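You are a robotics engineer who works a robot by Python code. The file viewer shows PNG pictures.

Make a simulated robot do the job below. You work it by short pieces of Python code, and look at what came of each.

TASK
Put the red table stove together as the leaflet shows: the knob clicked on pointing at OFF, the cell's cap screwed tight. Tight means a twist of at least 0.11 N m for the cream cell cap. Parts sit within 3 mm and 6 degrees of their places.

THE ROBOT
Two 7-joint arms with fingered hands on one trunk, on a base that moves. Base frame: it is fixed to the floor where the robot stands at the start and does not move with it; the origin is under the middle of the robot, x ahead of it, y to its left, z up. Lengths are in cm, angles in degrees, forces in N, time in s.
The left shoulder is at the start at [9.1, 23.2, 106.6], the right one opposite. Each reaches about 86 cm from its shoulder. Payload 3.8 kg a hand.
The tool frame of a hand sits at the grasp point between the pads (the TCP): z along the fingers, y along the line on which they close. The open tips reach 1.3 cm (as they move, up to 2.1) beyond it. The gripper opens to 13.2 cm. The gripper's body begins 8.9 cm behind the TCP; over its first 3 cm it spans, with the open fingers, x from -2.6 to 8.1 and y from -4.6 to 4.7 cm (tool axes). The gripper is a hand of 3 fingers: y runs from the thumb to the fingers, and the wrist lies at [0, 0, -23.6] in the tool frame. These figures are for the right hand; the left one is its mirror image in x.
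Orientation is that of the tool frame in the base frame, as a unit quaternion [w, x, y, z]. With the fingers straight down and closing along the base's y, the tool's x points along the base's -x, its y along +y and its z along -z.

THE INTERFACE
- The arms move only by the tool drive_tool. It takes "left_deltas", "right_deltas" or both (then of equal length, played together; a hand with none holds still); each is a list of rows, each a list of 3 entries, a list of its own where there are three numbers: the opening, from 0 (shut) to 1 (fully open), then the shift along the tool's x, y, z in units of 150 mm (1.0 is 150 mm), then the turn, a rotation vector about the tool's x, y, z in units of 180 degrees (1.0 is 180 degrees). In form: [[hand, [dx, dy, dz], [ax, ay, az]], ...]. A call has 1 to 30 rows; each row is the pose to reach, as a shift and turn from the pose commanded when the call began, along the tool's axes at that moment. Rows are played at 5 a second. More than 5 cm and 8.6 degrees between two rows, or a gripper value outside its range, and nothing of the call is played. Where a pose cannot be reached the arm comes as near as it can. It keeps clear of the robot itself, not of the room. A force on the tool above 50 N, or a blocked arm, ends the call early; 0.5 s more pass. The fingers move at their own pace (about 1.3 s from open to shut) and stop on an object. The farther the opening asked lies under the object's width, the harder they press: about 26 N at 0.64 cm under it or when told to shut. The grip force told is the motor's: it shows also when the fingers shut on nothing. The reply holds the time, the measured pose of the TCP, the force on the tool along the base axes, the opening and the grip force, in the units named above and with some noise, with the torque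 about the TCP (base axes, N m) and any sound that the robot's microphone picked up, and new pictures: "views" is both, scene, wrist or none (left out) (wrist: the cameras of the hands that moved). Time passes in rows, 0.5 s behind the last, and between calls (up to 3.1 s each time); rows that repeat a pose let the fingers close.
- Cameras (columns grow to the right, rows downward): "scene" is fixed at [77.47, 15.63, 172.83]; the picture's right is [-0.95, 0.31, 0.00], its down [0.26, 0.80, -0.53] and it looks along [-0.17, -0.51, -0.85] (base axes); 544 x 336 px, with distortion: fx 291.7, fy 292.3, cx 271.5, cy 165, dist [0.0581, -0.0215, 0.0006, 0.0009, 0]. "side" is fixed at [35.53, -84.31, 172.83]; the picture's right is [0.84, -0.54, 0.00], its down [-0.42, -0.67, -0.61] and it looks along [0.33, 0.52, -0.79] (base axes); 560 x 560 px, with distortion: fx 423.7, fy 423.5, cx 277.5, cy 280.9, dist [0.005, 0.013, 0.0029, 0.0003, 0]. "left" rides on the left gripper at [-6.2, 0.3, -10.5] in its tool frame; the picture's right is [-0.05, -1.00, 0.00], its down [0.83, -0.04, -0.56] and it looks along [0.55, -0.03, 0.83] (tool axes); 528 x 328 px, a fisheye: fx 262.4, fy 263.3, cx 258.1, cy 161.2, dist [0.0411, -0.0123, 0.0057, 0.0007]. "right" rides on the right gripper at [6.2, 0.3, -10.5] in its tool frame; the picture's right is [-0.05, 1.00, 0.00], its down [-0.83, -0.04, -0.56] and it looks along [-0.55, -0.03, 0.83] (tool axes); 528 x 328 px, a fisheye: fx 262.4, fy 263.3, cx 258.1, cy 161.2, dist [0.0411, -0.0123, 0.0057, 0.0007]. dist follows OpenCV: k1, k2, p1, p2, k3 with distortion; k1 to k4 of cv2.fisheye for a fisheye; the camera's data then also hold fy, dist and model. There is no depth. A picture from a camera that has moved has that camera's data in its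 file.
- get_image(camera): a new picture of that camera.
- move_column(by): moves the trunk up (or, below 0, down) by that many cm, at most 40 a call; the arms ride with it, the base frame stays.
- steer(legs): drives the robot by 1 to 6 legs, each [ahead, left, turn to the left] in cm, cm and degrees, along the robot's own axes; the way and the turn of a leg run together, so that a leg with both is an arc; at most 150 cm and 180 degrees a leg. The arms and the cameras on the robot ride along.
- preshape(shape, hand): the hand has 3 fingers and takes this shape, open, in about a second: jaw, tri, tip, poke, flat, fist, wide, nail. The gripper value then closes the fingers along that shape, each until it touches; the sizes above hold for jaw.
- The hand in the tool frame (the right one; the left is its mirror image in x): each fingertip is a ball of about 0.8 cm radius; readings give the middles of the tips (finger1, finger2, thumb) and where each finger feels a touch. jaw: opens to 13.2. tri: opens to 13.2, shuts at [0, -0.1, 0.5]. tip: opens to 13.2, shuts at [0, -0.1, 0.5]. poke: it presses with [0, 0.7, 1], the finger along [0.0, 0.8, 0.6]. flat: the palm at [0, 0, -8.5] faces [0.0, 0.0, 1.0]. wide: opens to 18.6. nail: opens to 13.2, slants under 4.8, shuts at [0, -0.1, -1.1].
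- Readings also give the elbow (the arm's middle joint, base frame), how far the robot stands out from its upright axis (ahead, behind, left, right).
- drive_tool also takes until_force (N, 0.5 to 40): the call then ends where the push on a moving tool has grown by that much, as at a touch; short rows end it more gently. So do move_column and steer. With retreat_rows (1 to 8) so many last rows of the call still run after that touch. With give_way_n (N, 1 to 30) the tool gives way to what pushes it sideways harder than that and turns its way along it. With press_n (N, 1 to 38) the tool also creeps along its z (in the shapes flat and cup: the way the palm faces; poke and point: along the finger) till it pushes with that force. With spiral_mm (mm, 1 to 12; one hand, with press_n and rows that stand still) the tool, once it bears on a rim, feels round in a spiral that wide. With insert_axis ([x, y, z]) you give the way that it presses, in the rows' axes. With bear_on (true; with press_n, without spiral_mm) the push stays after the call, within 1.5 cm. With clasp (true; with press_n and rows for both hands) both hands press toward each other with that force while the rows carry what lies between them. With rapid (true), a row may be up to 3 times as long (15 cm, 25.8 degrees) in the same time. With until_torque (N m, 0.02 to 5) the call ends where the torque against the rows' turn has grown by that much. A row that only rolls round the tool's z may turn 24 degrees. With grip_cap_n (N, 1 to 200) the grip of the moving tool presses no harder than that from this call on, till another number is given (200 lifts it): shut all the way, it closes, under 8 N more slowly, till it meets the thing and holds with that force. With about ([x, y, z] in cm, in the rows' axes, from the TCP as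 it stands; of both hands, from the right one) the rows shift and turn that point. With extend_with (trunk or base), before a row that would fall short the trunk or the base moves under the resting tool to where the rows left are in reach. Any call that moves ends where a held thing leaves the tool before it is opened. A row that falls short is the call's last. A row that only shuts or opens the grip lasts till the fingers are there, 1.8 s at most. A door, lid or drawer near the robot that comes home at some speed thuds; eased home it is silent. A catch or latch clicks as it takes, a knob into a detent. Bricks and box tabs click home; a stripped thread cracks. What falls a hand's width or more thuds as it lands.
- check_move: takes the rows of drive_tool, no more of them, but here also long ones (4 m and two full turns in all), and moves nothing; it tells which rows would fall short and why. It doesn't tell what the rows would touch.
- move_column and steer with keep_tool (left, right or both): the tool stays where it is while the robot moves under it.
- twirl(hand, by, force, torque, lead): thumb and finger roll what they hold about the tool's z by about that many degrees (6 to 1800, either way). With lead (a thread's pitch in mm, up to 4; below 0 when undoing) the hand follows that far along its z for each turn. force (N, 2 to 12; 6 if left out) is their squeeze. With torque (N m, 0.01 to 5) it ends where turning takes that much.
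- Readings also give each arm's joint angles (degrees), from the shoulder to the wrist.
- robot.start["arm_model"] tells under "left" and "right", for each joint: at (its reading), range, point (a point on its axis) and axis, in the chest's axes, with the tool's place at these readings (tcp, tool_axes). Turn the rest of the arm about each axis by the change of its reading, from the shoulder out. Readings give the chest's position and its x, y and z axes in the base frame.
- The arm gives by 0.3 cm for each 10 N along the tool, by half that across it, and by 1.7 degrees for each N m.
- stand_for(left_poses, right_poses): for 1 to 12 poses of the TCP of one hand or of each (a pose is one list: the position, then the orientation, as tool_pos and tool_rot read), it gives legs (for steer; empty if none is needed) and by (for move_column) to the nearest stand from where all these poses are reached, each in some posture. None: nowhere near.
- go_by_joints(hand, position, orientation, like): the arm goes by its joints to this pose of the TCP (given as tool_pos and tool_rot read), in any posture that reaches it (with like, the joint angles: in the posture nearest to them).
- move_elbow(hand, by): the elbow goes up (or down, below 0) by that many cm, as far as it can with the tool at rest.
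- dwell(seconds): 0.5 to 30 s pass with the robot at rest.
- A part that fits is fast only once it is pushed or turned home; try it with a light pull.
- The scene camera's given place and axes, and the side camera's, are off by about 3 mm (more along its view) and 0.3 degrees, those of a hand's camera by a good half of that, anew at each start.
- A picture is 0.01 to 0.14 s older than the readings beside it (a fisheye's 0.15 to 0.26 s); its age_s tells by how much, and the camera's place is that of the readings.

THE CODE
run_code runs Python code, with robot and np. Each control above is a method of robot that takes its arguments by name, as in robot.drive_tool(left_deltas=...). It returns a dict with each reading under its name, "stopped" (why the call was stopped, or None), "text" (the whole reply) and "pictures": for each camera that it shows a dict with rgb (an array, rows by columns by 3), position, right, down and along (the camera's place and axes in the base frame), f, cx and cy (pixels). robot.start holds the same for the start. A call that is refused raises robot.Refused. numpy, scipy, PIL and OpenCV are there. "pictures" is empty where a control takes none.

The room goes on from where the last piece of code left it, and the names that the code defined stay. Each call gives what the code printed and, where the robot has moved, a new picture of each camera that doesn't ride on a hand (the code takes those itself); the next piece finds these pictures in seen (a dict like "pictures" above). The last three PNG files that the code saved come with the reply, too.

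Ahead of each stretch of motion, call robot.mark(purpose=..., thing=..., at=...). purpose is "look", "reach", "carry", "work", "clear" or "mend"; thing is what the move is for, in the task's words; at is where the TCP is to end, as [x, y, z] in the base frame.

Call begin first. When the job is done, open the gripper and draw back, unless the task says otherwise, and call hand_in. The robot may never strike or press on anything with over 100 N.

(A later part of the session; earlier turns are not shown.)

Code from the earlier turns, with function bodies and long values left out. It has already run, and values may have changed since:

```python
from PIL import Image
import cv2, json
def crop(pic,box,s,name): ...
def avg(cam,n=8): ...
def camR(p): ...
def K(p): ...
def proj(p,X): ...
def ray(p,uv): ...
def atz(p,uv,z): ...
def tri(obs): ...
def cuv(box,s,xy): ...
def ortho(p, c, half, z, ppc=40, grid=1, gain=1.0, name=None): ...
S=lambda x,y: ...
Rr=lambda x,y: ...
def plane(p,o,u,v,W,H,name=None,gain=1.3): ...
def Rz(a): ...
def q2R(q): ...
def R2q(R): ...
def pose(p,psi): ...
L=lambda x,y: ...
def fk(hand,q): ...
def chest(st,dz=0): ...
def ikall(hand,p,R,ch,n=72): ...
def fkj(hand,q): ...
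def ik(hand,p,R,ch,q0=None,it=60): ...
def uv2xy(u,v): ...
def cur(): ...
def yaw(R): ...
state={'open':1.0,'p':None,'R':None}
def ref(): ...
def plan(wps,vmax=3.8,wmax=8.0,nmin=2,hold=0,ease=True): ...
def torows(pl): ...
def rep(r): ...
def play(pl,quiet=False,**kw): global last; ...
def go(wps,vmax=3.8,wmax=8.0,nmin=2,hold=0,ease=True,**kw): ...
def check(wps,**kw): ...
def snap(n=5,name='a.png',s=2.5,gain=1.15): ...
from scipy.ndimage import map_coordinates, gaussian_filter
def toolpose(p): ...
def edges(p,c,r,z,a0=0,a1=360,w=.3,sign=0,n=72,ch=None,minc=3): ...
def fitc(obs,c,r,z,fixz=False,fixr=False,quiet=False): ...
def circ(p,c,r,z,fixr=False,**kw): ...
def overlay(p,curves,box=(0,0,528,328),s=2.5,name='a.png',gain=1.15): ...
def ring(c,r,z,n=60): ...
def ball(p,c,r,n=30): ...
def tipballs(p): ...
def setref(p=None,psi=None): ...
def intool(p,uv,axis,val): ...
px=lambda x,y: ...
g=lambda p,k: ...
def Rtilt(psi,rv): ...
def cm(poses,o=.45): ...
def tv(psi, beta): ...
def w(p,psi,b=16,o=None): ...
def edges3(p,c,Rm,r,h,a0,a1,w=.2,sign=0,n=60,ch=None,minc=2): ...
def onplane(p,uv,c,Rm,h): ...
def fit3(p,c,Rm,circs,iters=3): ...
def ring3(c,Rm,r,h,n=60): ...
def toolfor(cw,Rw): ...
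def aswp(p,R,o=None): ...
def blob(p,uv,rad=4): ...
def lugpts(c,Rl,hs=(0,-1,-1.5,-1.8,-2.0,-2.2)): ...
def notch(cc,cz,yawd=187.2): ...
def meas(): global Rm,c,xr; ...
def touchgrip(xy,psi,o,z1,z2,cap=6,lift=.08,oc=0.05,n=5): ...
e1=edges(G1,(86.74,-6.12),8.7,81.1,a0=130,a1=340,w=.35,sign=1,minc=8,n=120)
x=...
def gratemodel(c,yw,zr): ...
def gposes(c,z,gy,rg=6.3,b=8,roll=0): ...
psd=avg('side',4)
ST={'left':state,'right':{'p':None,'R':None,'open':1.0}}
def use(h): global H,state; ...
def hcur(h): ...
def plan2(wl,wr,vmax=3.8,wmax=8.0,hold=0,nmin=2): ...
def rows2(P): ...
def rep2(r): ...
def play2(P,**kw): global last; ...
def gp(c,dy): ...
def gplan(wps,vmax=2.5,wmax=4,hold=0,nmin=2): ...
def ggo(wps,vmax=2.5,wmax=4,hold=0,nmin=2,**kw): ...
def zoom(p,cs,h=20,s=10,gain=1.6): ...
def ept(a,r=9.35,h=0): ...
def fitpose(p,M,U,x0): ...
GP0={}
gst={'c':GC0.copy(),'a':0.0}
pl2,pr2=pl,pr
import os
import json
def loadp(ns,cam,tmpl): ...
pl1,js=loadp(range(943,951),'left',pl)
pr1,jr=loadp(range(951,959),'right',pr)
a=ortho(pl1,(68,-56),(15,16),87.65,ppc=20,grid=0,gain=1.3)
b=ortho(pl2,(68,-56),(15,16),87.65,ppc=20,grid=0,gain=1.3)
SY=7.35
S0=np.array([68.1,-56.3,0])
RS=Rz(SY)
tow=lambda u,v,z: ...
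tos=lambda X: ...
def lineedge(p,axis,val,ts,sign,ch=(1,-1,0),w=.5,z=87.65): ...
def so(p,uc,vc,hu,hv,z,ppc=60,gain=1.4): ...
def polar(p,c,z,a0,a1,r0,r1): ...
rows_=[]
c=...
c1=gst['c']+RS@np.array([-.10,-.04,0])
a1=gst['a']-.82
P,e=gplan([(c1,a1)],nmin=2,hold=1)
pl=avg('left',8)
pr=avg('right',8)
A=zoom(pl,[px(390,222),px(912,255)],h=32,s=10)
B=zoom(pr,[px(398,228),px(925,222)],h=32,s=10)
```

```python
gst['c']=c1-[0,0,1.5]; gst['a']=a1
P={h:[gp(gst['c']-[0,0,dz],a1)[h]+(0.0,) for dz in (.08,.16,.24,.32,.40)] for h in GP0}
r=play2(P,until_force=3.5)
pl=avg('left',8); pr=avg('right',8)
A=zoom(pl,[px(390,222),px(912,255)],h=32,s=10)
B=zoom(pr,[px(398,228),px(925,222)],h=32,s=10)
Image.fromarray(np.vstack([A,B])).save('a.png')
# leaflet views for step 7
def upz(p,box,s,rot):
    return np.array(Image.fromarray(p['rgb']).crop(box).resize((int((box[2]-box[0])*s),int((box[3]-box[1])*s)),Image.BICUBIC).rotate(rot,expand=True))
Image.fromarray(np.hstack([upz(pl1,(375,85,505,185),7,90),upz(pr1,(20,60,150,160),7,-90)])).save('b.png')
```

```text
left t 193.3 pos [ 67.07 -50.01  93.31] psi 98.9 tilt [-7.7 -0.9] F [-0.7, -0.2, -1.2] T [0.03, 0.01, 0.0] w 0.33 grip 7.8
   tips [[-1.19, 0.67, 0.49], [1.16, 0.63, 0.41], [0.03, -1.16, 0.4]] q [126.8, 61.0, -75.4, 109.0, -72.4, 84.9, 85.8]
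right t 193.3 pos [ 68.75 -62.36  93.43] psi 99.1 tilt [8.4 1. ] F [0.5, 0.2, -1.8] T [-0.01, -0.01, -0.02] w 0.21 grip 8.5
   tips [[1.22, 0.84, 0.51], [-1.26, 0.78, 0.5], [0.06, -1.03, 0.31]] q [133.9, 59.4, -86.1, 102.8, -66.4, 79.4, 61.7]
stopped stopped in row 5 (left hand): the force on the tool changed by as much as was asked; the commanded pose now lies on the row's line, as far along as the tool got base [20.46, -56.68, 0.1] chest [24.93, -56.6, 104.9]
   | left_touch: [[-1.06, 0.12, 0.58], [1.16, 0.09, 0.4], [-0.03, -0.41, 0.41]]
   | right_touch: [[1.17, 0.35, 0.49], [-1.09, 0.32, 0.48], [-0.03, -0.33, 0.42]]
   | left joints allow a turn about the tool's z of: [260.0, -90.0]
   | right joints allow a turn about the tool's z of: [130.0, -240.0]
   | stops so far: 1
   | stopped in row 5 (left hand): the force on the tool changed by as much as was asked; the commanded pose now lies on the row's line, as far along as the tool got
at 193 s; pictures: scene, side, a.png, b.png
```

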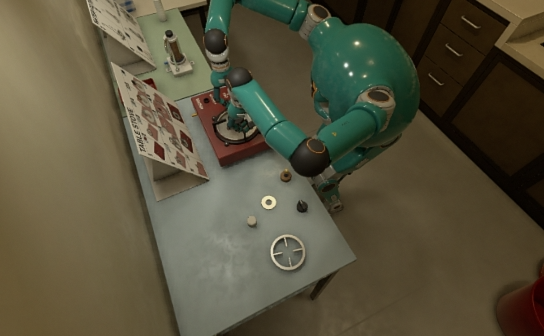

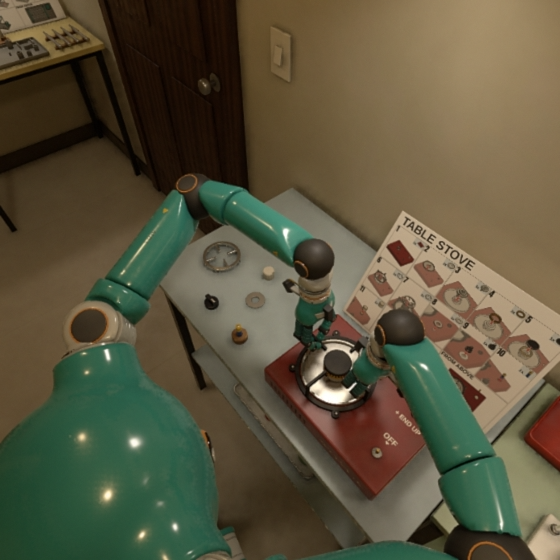

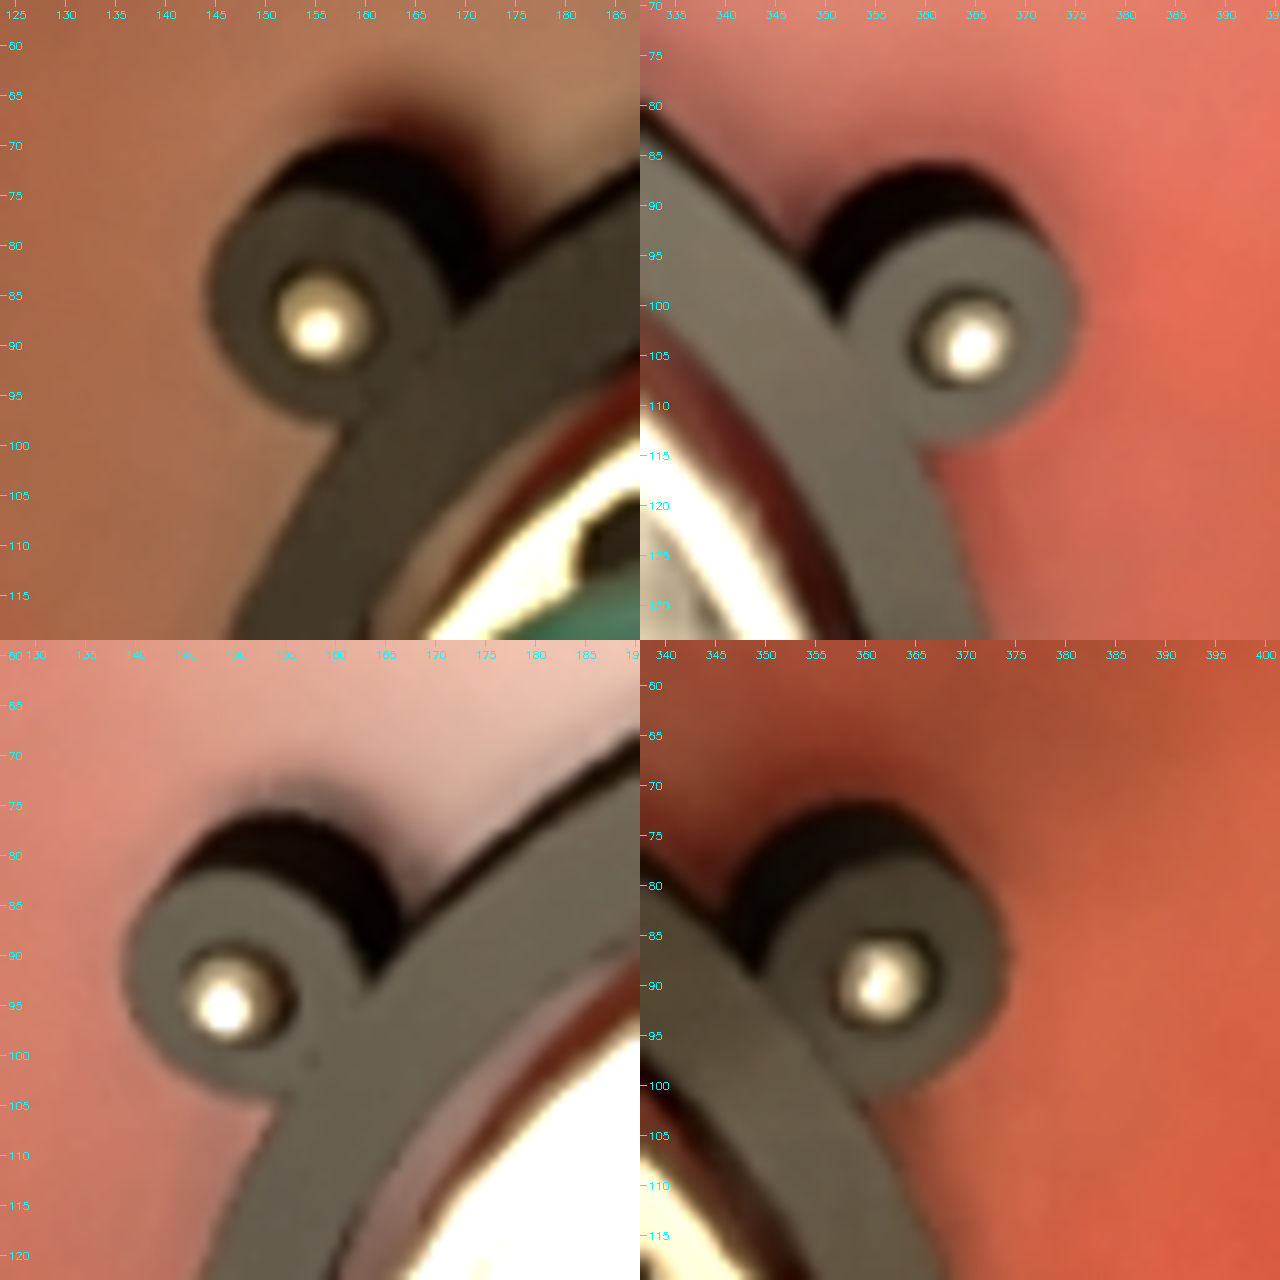

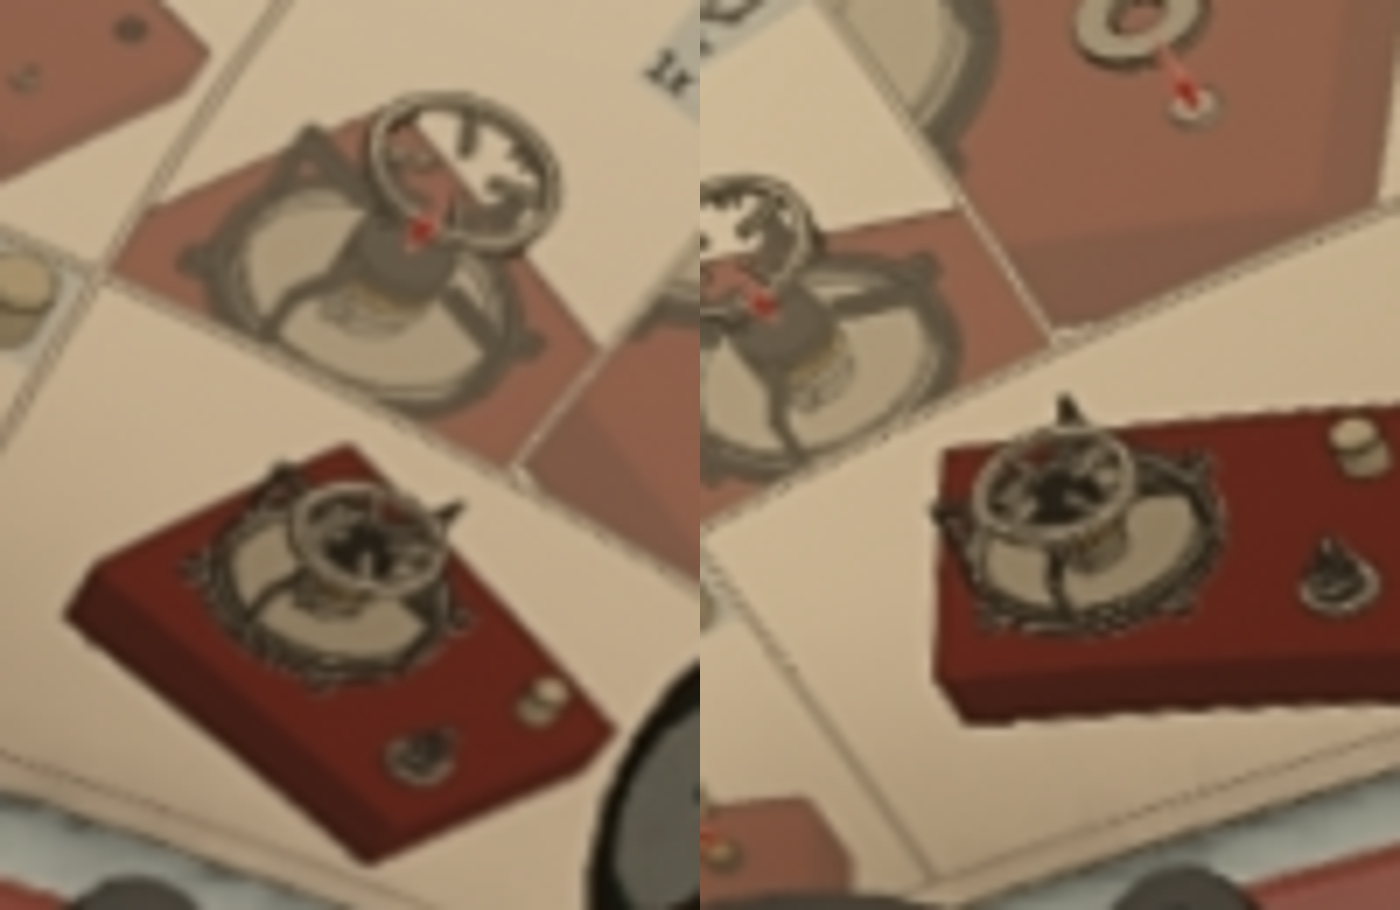

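```python
for h in ST: ST[h]['p'],ST[h]['R']=hcur(h)
pL,RL=hcur('left'); pR,RR=hcur('right')
TR=np.array([65.0,-7.9])
robot.mark(purpose='clear',thing='pan support',at=[float(v) for v in pL+[0,0,4]])
r=play2({'left':[(pL,RL,.07)],'right':[(pR,RR,.10)]})
wl=[aswp(pL+[0,.3,3.5],RL,.14),((66,-38,98),94,.45),((65.2,-17,93),87,.72),((TR[0],TR[1],86.5),84,.74)]
wr=[aswp(pR+[0,-.3,3.5],RR,.2),((67,-78,102),96,.7),((63,-97,104),92,1.0)]
P=plan2(wl,wr,hold=2); print(len(P['left'])); c_=robot.check_move(**rows2(P)); print(c_['text'])
if 'every row is in reach' in c_['text']:
    robot.mark(purpose='reach',thing='small steel ring (trivet)',at=[TR[0],TR[1],82.0])
    r=play2(P)
    T1=snap(8,'a.png'); pr=avg('right',8); crop(np.clip(pr['rgb']*1.2,0,255).astype(np.uint8),(0,0,528,328),2.5,'b.png')
```

```text
left t 194.7 pos [ 67.17 -49.93  93.38] psi 98.9 tilt [-7.7 -0.9] F [-0.1, -0.3, 0.3] T [-0.02, 0.01, 0.0] w 1.29 grip 0.1
   tips [[-1.21, 1.58, 0.65], [1.23, 1.45, 0.6], [0.02, -1.63, 0.4]] q [126.7, 61.2, -75.4, 109.0, -72.4, 84.9, 85.7]
right t 194.7 pos [ 68.72 -62.31  93.4 ] psi 99.1 tilt [8.4 1. ] F [0.3, 0.1, -0.5] T [-0.01, -0.03, 0.03] w 1.42 grip 0.2
   tips [[1.18, 1.4, 0.52], [-1.2, 1.41, 0.43], [-0.06, -1.64, 0.4]] q [133.9, 59.4, -86.0, 103.0, -66.4, 79.4, 61.8]
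stopped None base [20.46, -56.68, 0.1] chest [24.92, -56.6, 104.91]
   | left_mean force: [-0.05, 0.09, -0.02]
   | right_mean force: [0.45, -0.27, -0.16]
   | left joints allow a turn about the tool's z of: [260.0, -90.0]
   | right joints allow a turn about the tool's z of: [130.0, -240.0]
   | stops so far: 1
17
every row is in reach
left fingertips at the last pose, as now bent (base frame): [[63.6, -6.5, 85.9], [63.5, -8.9, 85.9], [66.6, -8.0, 86.1]]
right fingertips at the last pose, as now bent (base frame): [[61.4, -98.2, 103.4], [61.3, -95.8, 103.4], [64.4, -96.9, 103.5]]
left t 198.2 pos [65.25 -7.68 86.33] psi 84.0 tilt [0.  0.2] F [-0.1, -0.2, 0.4] T [-0.02, 0.02, 0.03] w 13.48 grip 0.1
   tips [[-1.22, 7.67, 0.45], [1.2, 7.67, 0.37], [-0.02, -7.82, 0.31]] q [101.9, 109.3, -77.9, 100.8, -75.4, 82.1, 9.6]
right t 198.2 pos [ 62.82 -96.83 103.8 ] psi 91.8 tilt [ 0.1 -0.1] F [-0.7, 0.4, -1.1] T [0.02, 0.0, 0.0] w 13.15 grip 0.0
   tips [[1.24, 7.39, 0.5], [-1.23, 7.39, 0.49], [0.02, -7.43, 0.36]] q [136.4, 104.7, -79.8, 103.8, -67.3, 109.9, 30.7]
stopped None base [20.46, -56.68, 0.1] chest [24.91, -56.6, 104.94]
   | left_mean force: [-0.18, 0.35, 0.11]
   | right_mean force: [-0.35, 0.0, -0.06]
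   | left joints allow a turn about the tool's z of: [180.0, -160.0]
   | right joints allow a turn about the tool's z of: [140.0, -200.0]
   | stops so far: 1
at 198 s; pictures: scene, side, a.png, b.png
```

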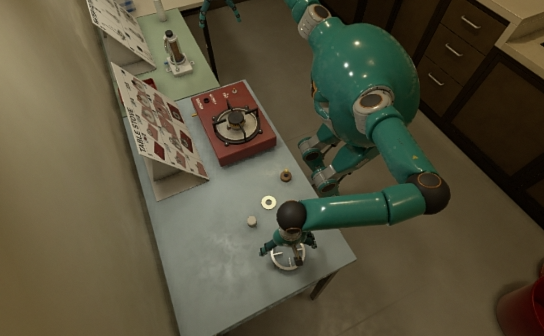

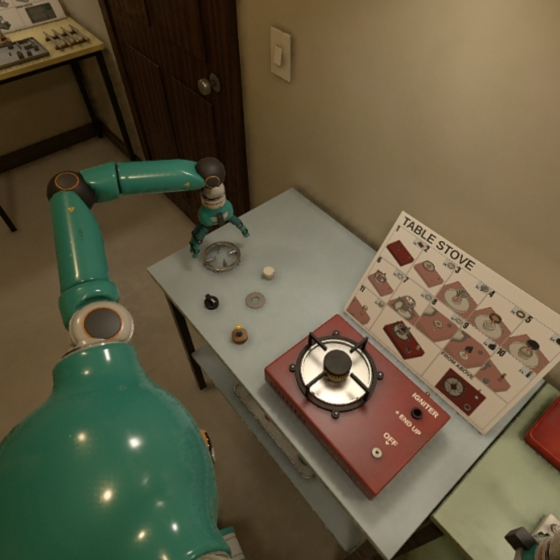

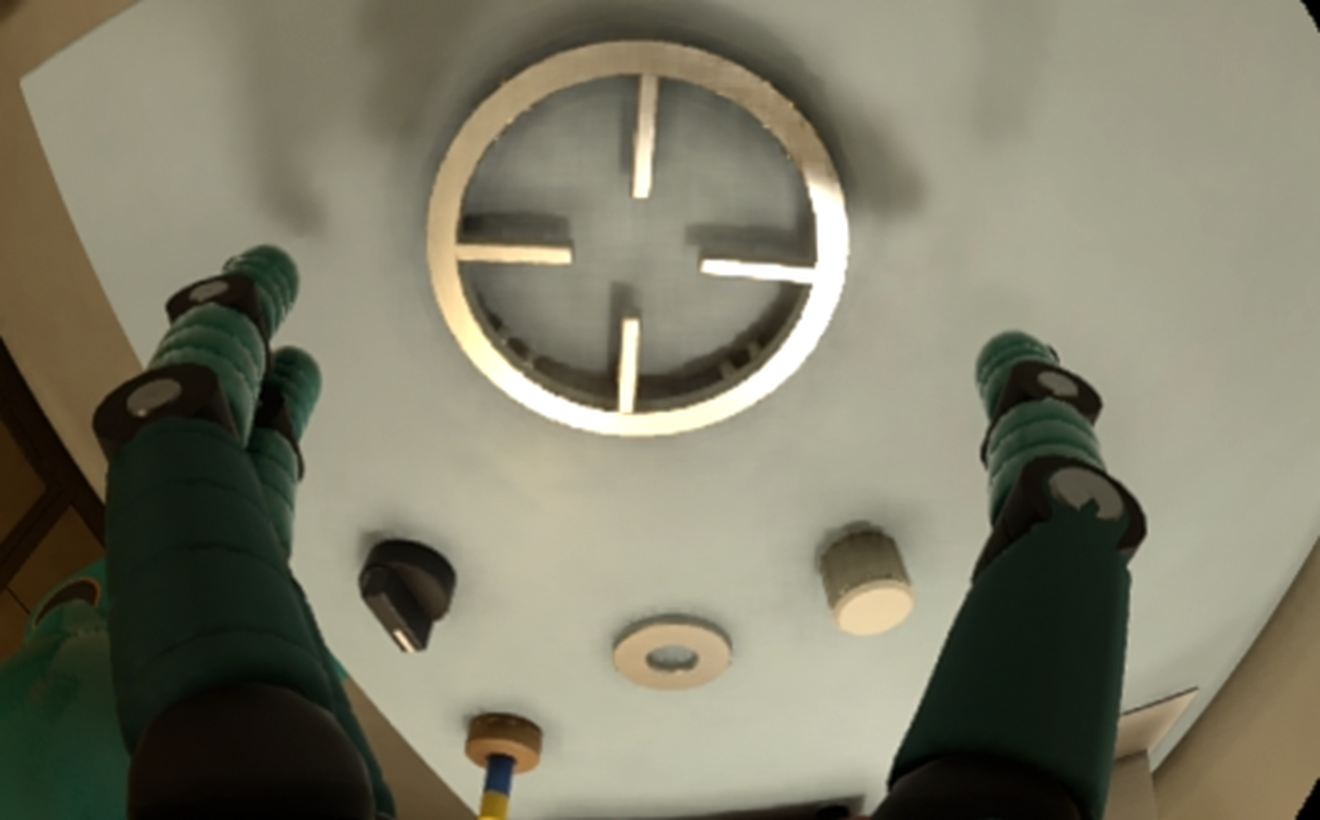

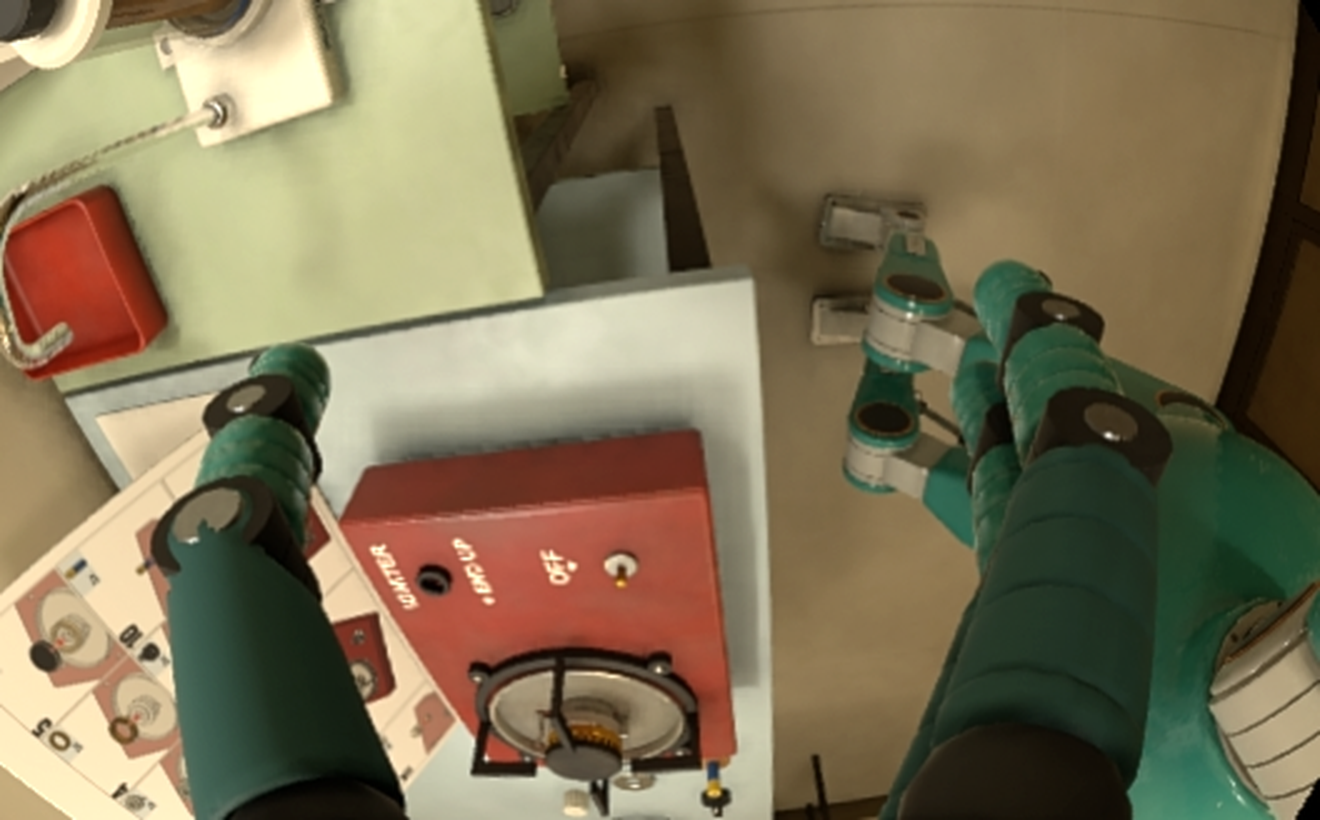

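```python
allp=sorted([(int(f.split('_')[0]),f.split('_')[1][:-5]) for f in os.listdir('pics') if f.endswith('.json')])
def group(cam,pos,tol=.3):
    ns=[n for n,c in allp if c==cam and np.linalg.norm(np.array(json.load(open(f'pics/{n}_{cam}.json')).get('position',[0,0,0]))-pos)<tol]
    p,js=loadp(ns[-8:],cam,T1)
    for k in('position','right','down','along'): p[k]=np.mean([q[k] for q in js],0)
    print(ns); return p
T0=group('left',[78.28,4.13,100.74],.1)
c=np.array([65.2,-7.8])
for z in(81.3,81.7,82.1):
    e1=edges(T1,c,5.4,z,0,360,w=.6,sign=-1,ch=(1,0,-1),n=120); e0=edges(T0,(64.9,-7.6),5.4,z,120,300,w=.7,sign=-1,ch=(1,0,-1),n=80)
    fitc([(T1,e1)],c,5.4,z,fixz=True); fitc([(T0,e0)],c,5.4,z,fixz=True)
x=fitc([(T1,e1),(T0,e0)],c,5.4,81.7)
a=ortho(T1,x[:2],7,x[3],ppc=45,grid=1,gain=1.2); b=ortho(T0,x[:2],7,x[3],ppc=45,grid=1,gain=1.2)
Image.fromarray(np.hstack([a,b])).save('a.png')
crop(np.clip(T1['rgb']*1.8,0,255).astype(np.uint8),(165,100,345,185),7,'b.png')
psd=avg('side',16); crop(psd,(420,350,500,430),12,'c.png')
```

```text
Traceback (most recent call last):
  File "code107", line 7, in <module>
    T0=group('left',[78.28,4.13,100.74],.1)
  File "code107", line 3, in group
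    ns=[n for n,c in allp if c==cam and np.linalg.norm(np.array(json.load(open(f'pics/{n}_{cam}.json')).get('position',[0,0,0]))-pos)<tol]
                                                                          ~~~~^^^^^^^^^^^^^^^^^^^^^^^^
FileNotFoundError: [Errno 2] No such file or directory: 'pics/0_left.json'
at 198 s; pictures: none, as the robot has not moved
```

```python
allp=[a for a in allp if a[0]>=100]
T0=group('left',[78.28,4.13,100.74],.1)
c=np.array([65.2,-7.8])
for z in(81.3,81.7,82.1):
    e1=edges(T1,c,5.4,z,0,360,w=.6,sign=-1,ch=(1,0,-1),n=120); e0=edges(T0,(64.9,-7.6),5.4,z,120,300,w=.7,sign=-1,ch=(1,0,-1),n=80)
    fitc([(T1,e1)],c,5.4,z,fixz=True); fitc([(T0,e0)],c,5.4,z,fixz=True)
x=fitc([(T1,e1),(T0,e0)],c,5.4,81.7)
a=ortho(T1,x[:2],7,x[3],ppc=45,grid=1,gain=1.2); b=ortho(T0,x[:2],7,x[3],ppc=45,grid=1,gain=1.2)
Image.fromarray(np.hstack([a,b])).save('a.png')
crop(np.clip(T1['rgb']*1.8,0,255).astype(np.uint8),(165,100,345,185),7,'b.png')
psd=avg('side',16); crop(psd,(420,350,500,430),12,'c.png')
```

```text
[875, 876, 877, 878, 879, 880]
circle [64.826 -7.49   5.437 81.3  ] n 80 mad 0.012
circle [64.713 -7.74   5.456 81.3  ] n 80 mad 0.013
circle [64.849 -7.35   5.31  81.7  ] n 68 mad 0.012
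circle [64.993 -7.495  5.346 81.7  ] n 80 mad 0.014
circle [64.865 -7.184  5.164 82.1  ] n 63 mad 0.01
circle [65.273 -7.257  5.232 82.1  ] n 71 mad 0.011
circle [64.91  -7.555  5.453 81.506] n 134 mad 0.035
at 198 s; pictures: a.png, b.png, c.png
```

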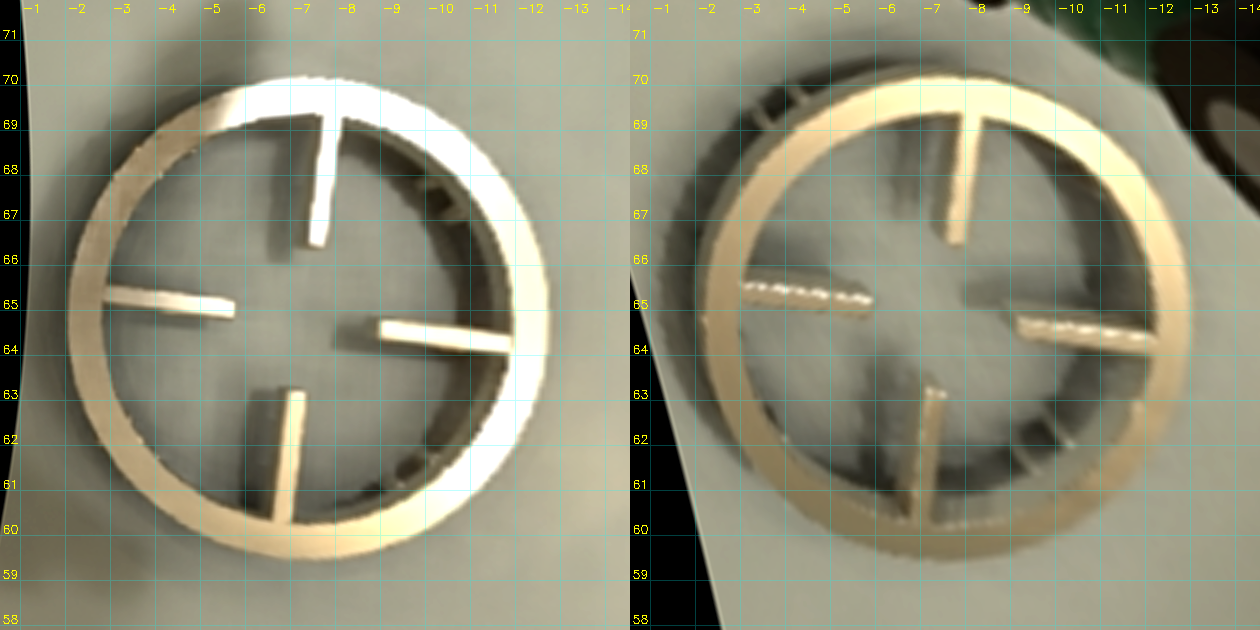

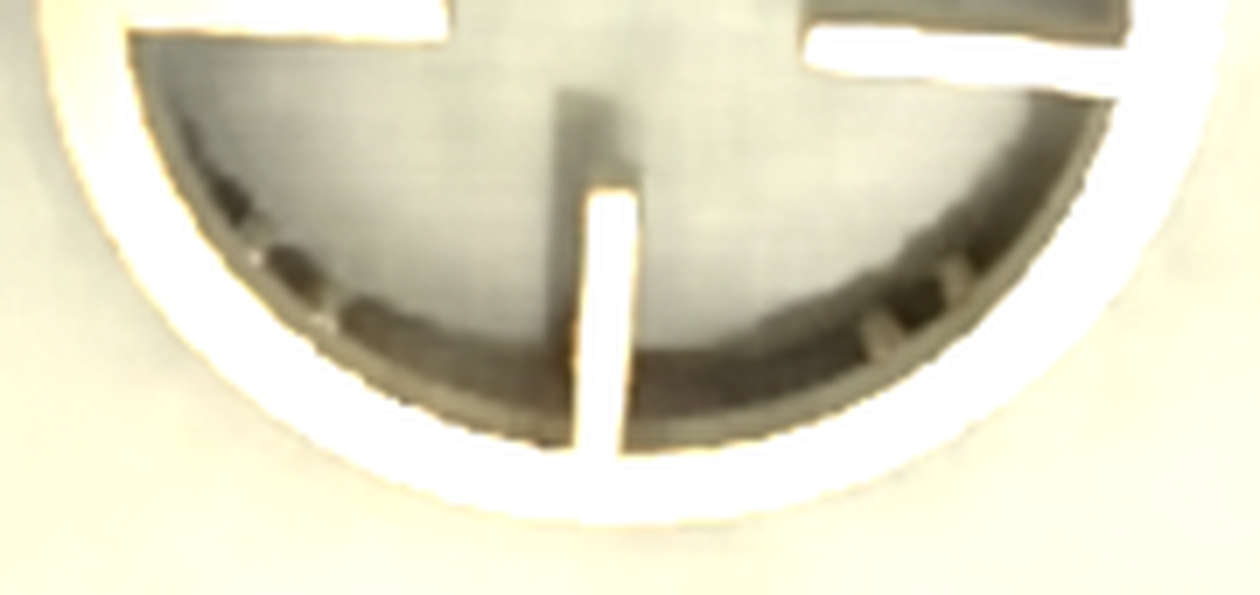

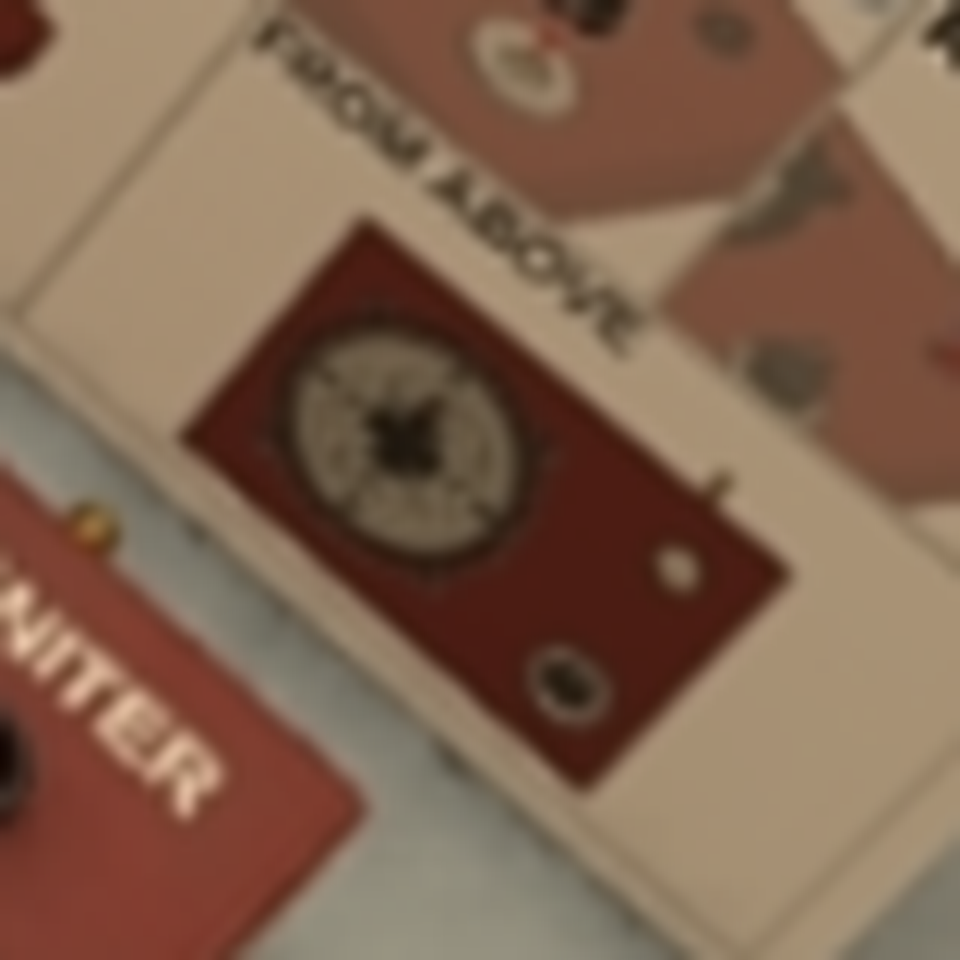

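```python
use('left'); state['p'],state['R']=cur()
TR=np.array([64.82,-7.54])
r=touchgrip(TR+[-.08,0],83,.67,82.0,81.1,cap=6,lift=.08,oc=.45,n=5)
T2=snap(6,'a.png')
p0,_=ref()
robot.mark(purpose='carry',thing='small steel ring (trivet)',at=[68.1,-56.3,94.3])
r=go([(p0+[0,0,1.8],83,None)],vmax=.7,hold=2)
T3=snap(6,'b.png')
```

```text
t 202.0 pos [64.54 -7.79 81.24] psi 83.1 tilt [-0.3 -0.2] F [-0.3, 0.9, 1.2] T [0.02, 0.02, 0.0] w 12.31 grip 0.0 stopped None
   tips [[-1.2, 7.01, 0.47], [1.25, 6.93, 0.42], [0.06, -7.09, 0.41]] q [96.5, 108.8, -80.8, 103.2, -77.3, 73.0, 9.5]
   | left joints allow a turn about the tool's z of: [180.0, -160.0]
   | stops so far: 1
t 203.4 pos [64.48 -7.75 81.5 ] psi 83.0 tilt [-0.2  0. ] F [-0.7, -0.4, 1.7] T [0.01, 0.14, 0.04] w 10.16 grip 5.8 stopped None
   tips [[-1.22, 5.7, 0.52], [1.24, 5.69, 0.48], [-0.05, -6.22, 0.46]] q [96.6, 108.8, -80.7, 103.1, -77.2, 73.4, 9.5]
   | left_mean force: [-0.16, 0.02, 1.37]
   | left_touch: [[-1.04, 5.51, 0.72], [0.96, 5.43, 0.78], [0.04, -5.5, 0.28]]
   | left joints allow a turn about the tool's z of: [180.0, -160.0]
   | stops so far: 1
t 204.9 pos [64.49 -7.79 83.26] psi 82.6 tilt [-0.1  0.2] F [0.0, 0.2, -0.5] T [0.06, -0.02, 0.03] w 10.13 grip 5.9 stopped None
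   tips [[-1.25, 5.75, 0.56], [1.25, 5.68, 0.63], [-0.03, -6.36, 0.42]] q [97.7, 109.4, -78.8, 102.9, -76.4, 76.7, 8.8]
   | left_mean force: [0.01, -0.18, -0.57]
   | left_touch: [[-1.09, 4.99, 0.63], [1.07, 5.11, 0.61], [0.01, -5.6, 0.13]]
   | left joints allow a turn about the tool's z of: [180.0, -160.0]
   | stops so far: 1
at 205 s; pictures: scene, side, a.png, b.png
```

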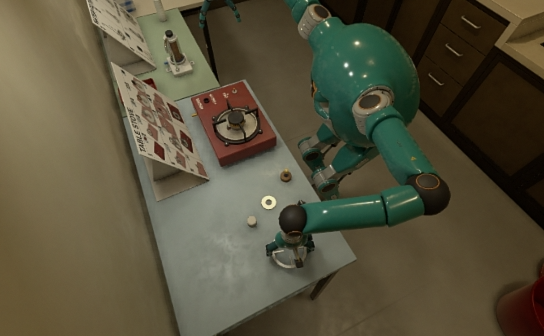

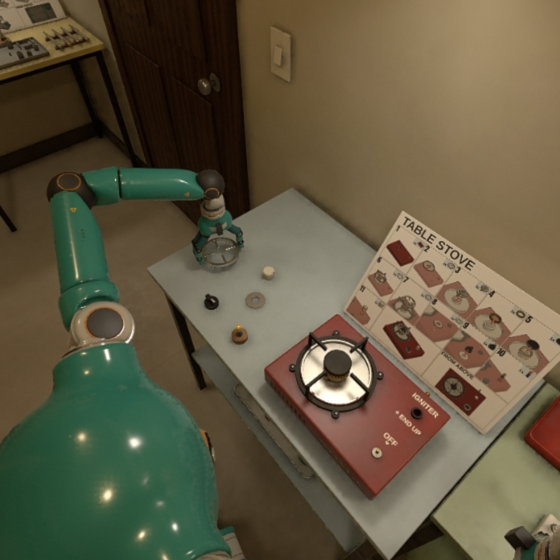

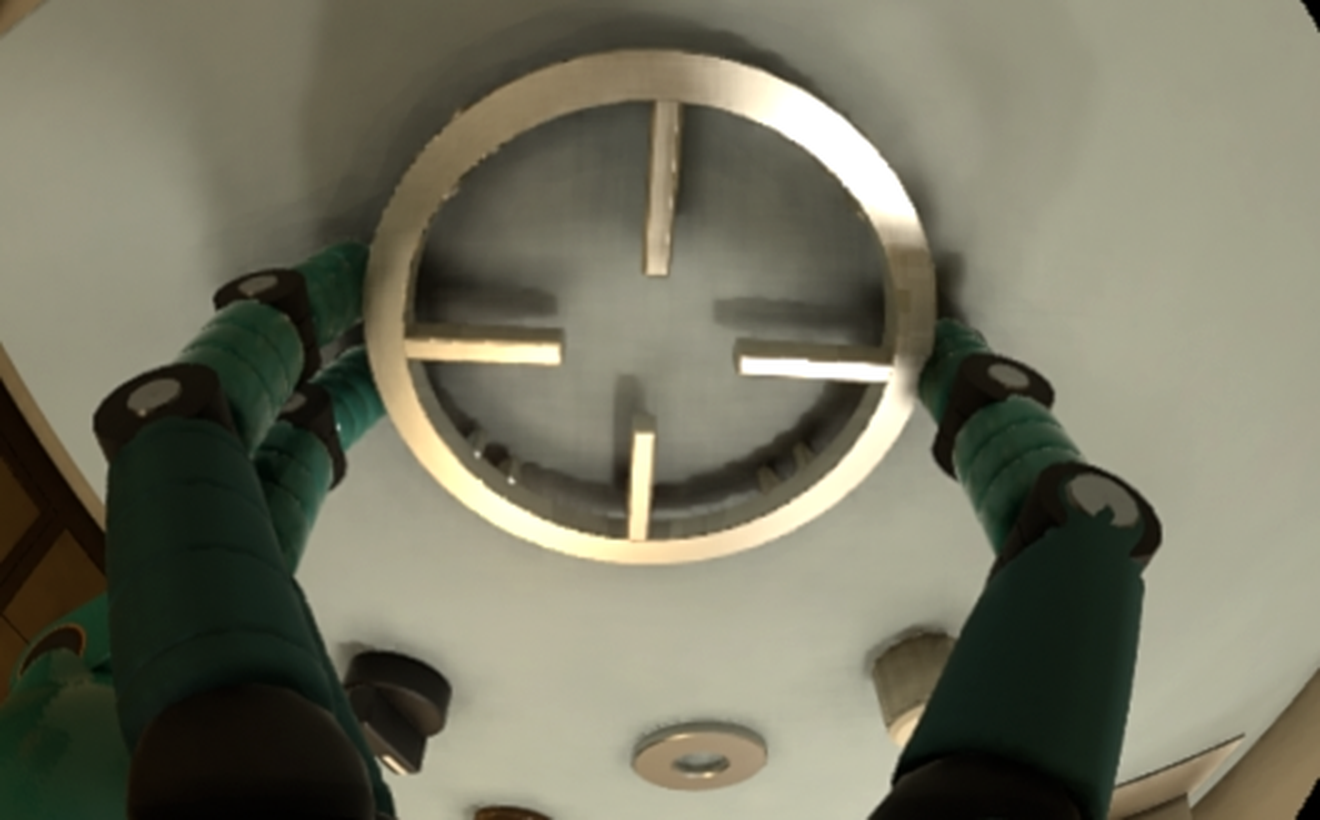

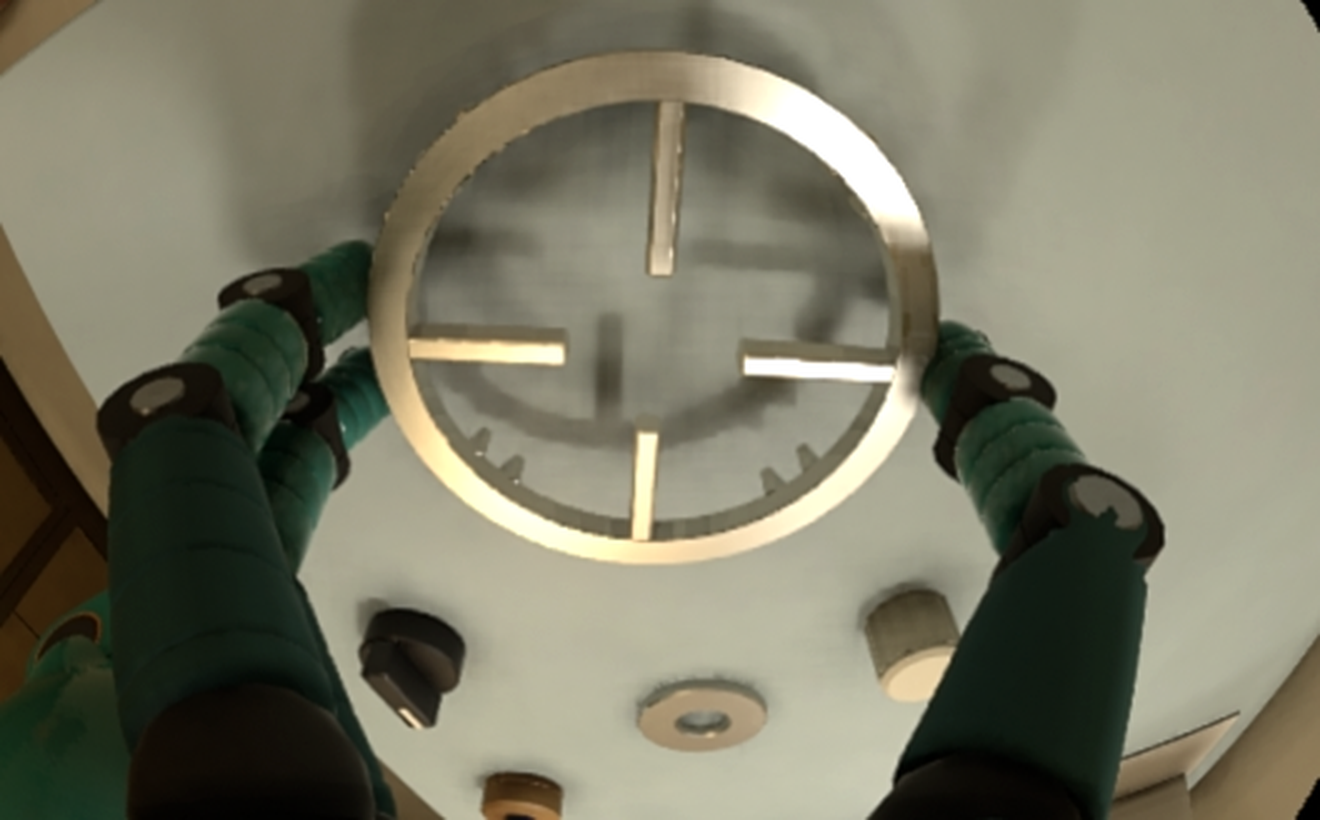

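```python
wps=[((64.8,-11,90),80,None),((66.5,-34,98),66,None),((68.0,-54,97.6),54,None),((68.1,-56.2,95.9),52.7,None)]
r=go(wps,vmax=3.4,hold=2)
T4=snap(8,'a.png')
```

```text
t 209.3 pos [ 67.82 -56.03  95.67] psi 52.7 tilt [0.2 0.2] F [0.1, 0.4, -0.5] T [0.0, -0.02, 0.01] w 9.98 grip 6.5 stopped None
   tips [[-1.19, 5.74, 0.44], [1.15, 5.57, 0.55], [0.01, -6.22, 0.41]] q [127.9, 43.5, -69.4, 94.2, -75.5, 99.2, 43.8]
   | left_mean force: [0.47, -0.15, -1.36]
   | left_touch: [[-1.1, 5.15, 0.5], [1.11, 5.12, 0.46], [0.02, -5.53, 0.19]]
   | left joints allow a turn about the tool's z of: [210.0, -130.0]
   | stops so far: 1
at 209 s; pictures: scene, side, a.png
```

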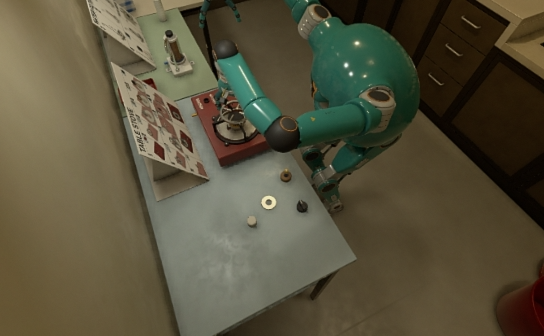

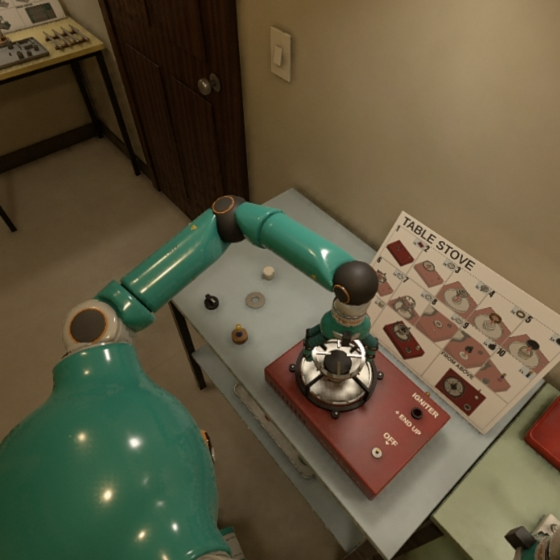

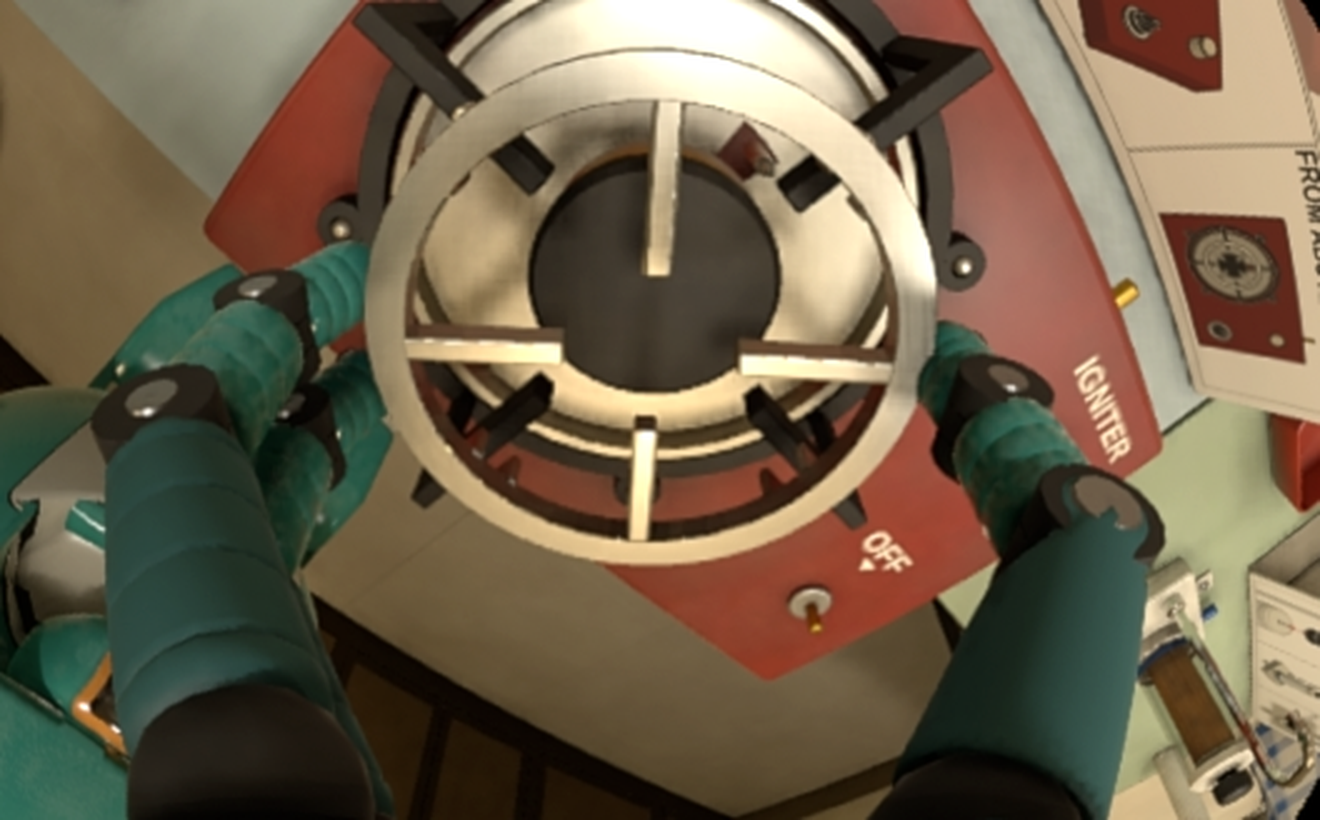

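```python
def rimedge(p,c,r,z,w=.35,sign=-1): return edges(p,c,r,z,0,360,w=w,sign=sign,ch=(1,0,-1),n=120,minc=1.5)
e1=rimedge(T1,(64.82,-7.45),5.4,81.45); e2=rimedge(T2,(64.6,-7.6),5.4,81.4)
for z in(81.2,81.4,81.6):
    fitc([(T1,e1)],(64.8,-7.5),5.4,z,fixz=True); fitc([(T2,e2)],(64.8,-7.5),5.4,z,fixz=True)
print(T1['position'],T2['position'],T4['position'])
ztr=95.67-.15
a=ortho(T4,(67.9,-56.1),9.3,ztr,ppc=35,grid=1,gain=1.3); b=ortho(T4,(67.9,-56.1),9.3,93.5,ppc=35,grid=1,gain=1.7)
Image.fromarray(np.hstack([a,b])).save('a.png')
crop(np.clip(T4['rgb']*1.7,0,255).astype(np.uint8),(130,0,410,230),4.8,'b.png')
```

```text
circle [64.824 -7.535  5.475 81.2  ] n 87 mad 0.012
circle [64.564 -7.785  5.602 81.2  ] n 111 mad 0.009
circle [64.832 -7.456  5.405 81.4  ] n 87 mad 0.012
circle [64.57  -7.669  5.497 81.4  ] n 111 mad 0.009
circle [64.84  -7.378  5.335 81.6  ] n 87 mad 0.012
circle [64.576 -7.554  5.393 81.6  ] n 111 mad 0.009
[65.47 -1.43 96.83] [64.91 -1.58 91.95] [ 71.34 -50.97 106.29]
at 209 s; pictures: a.png, b.png
```

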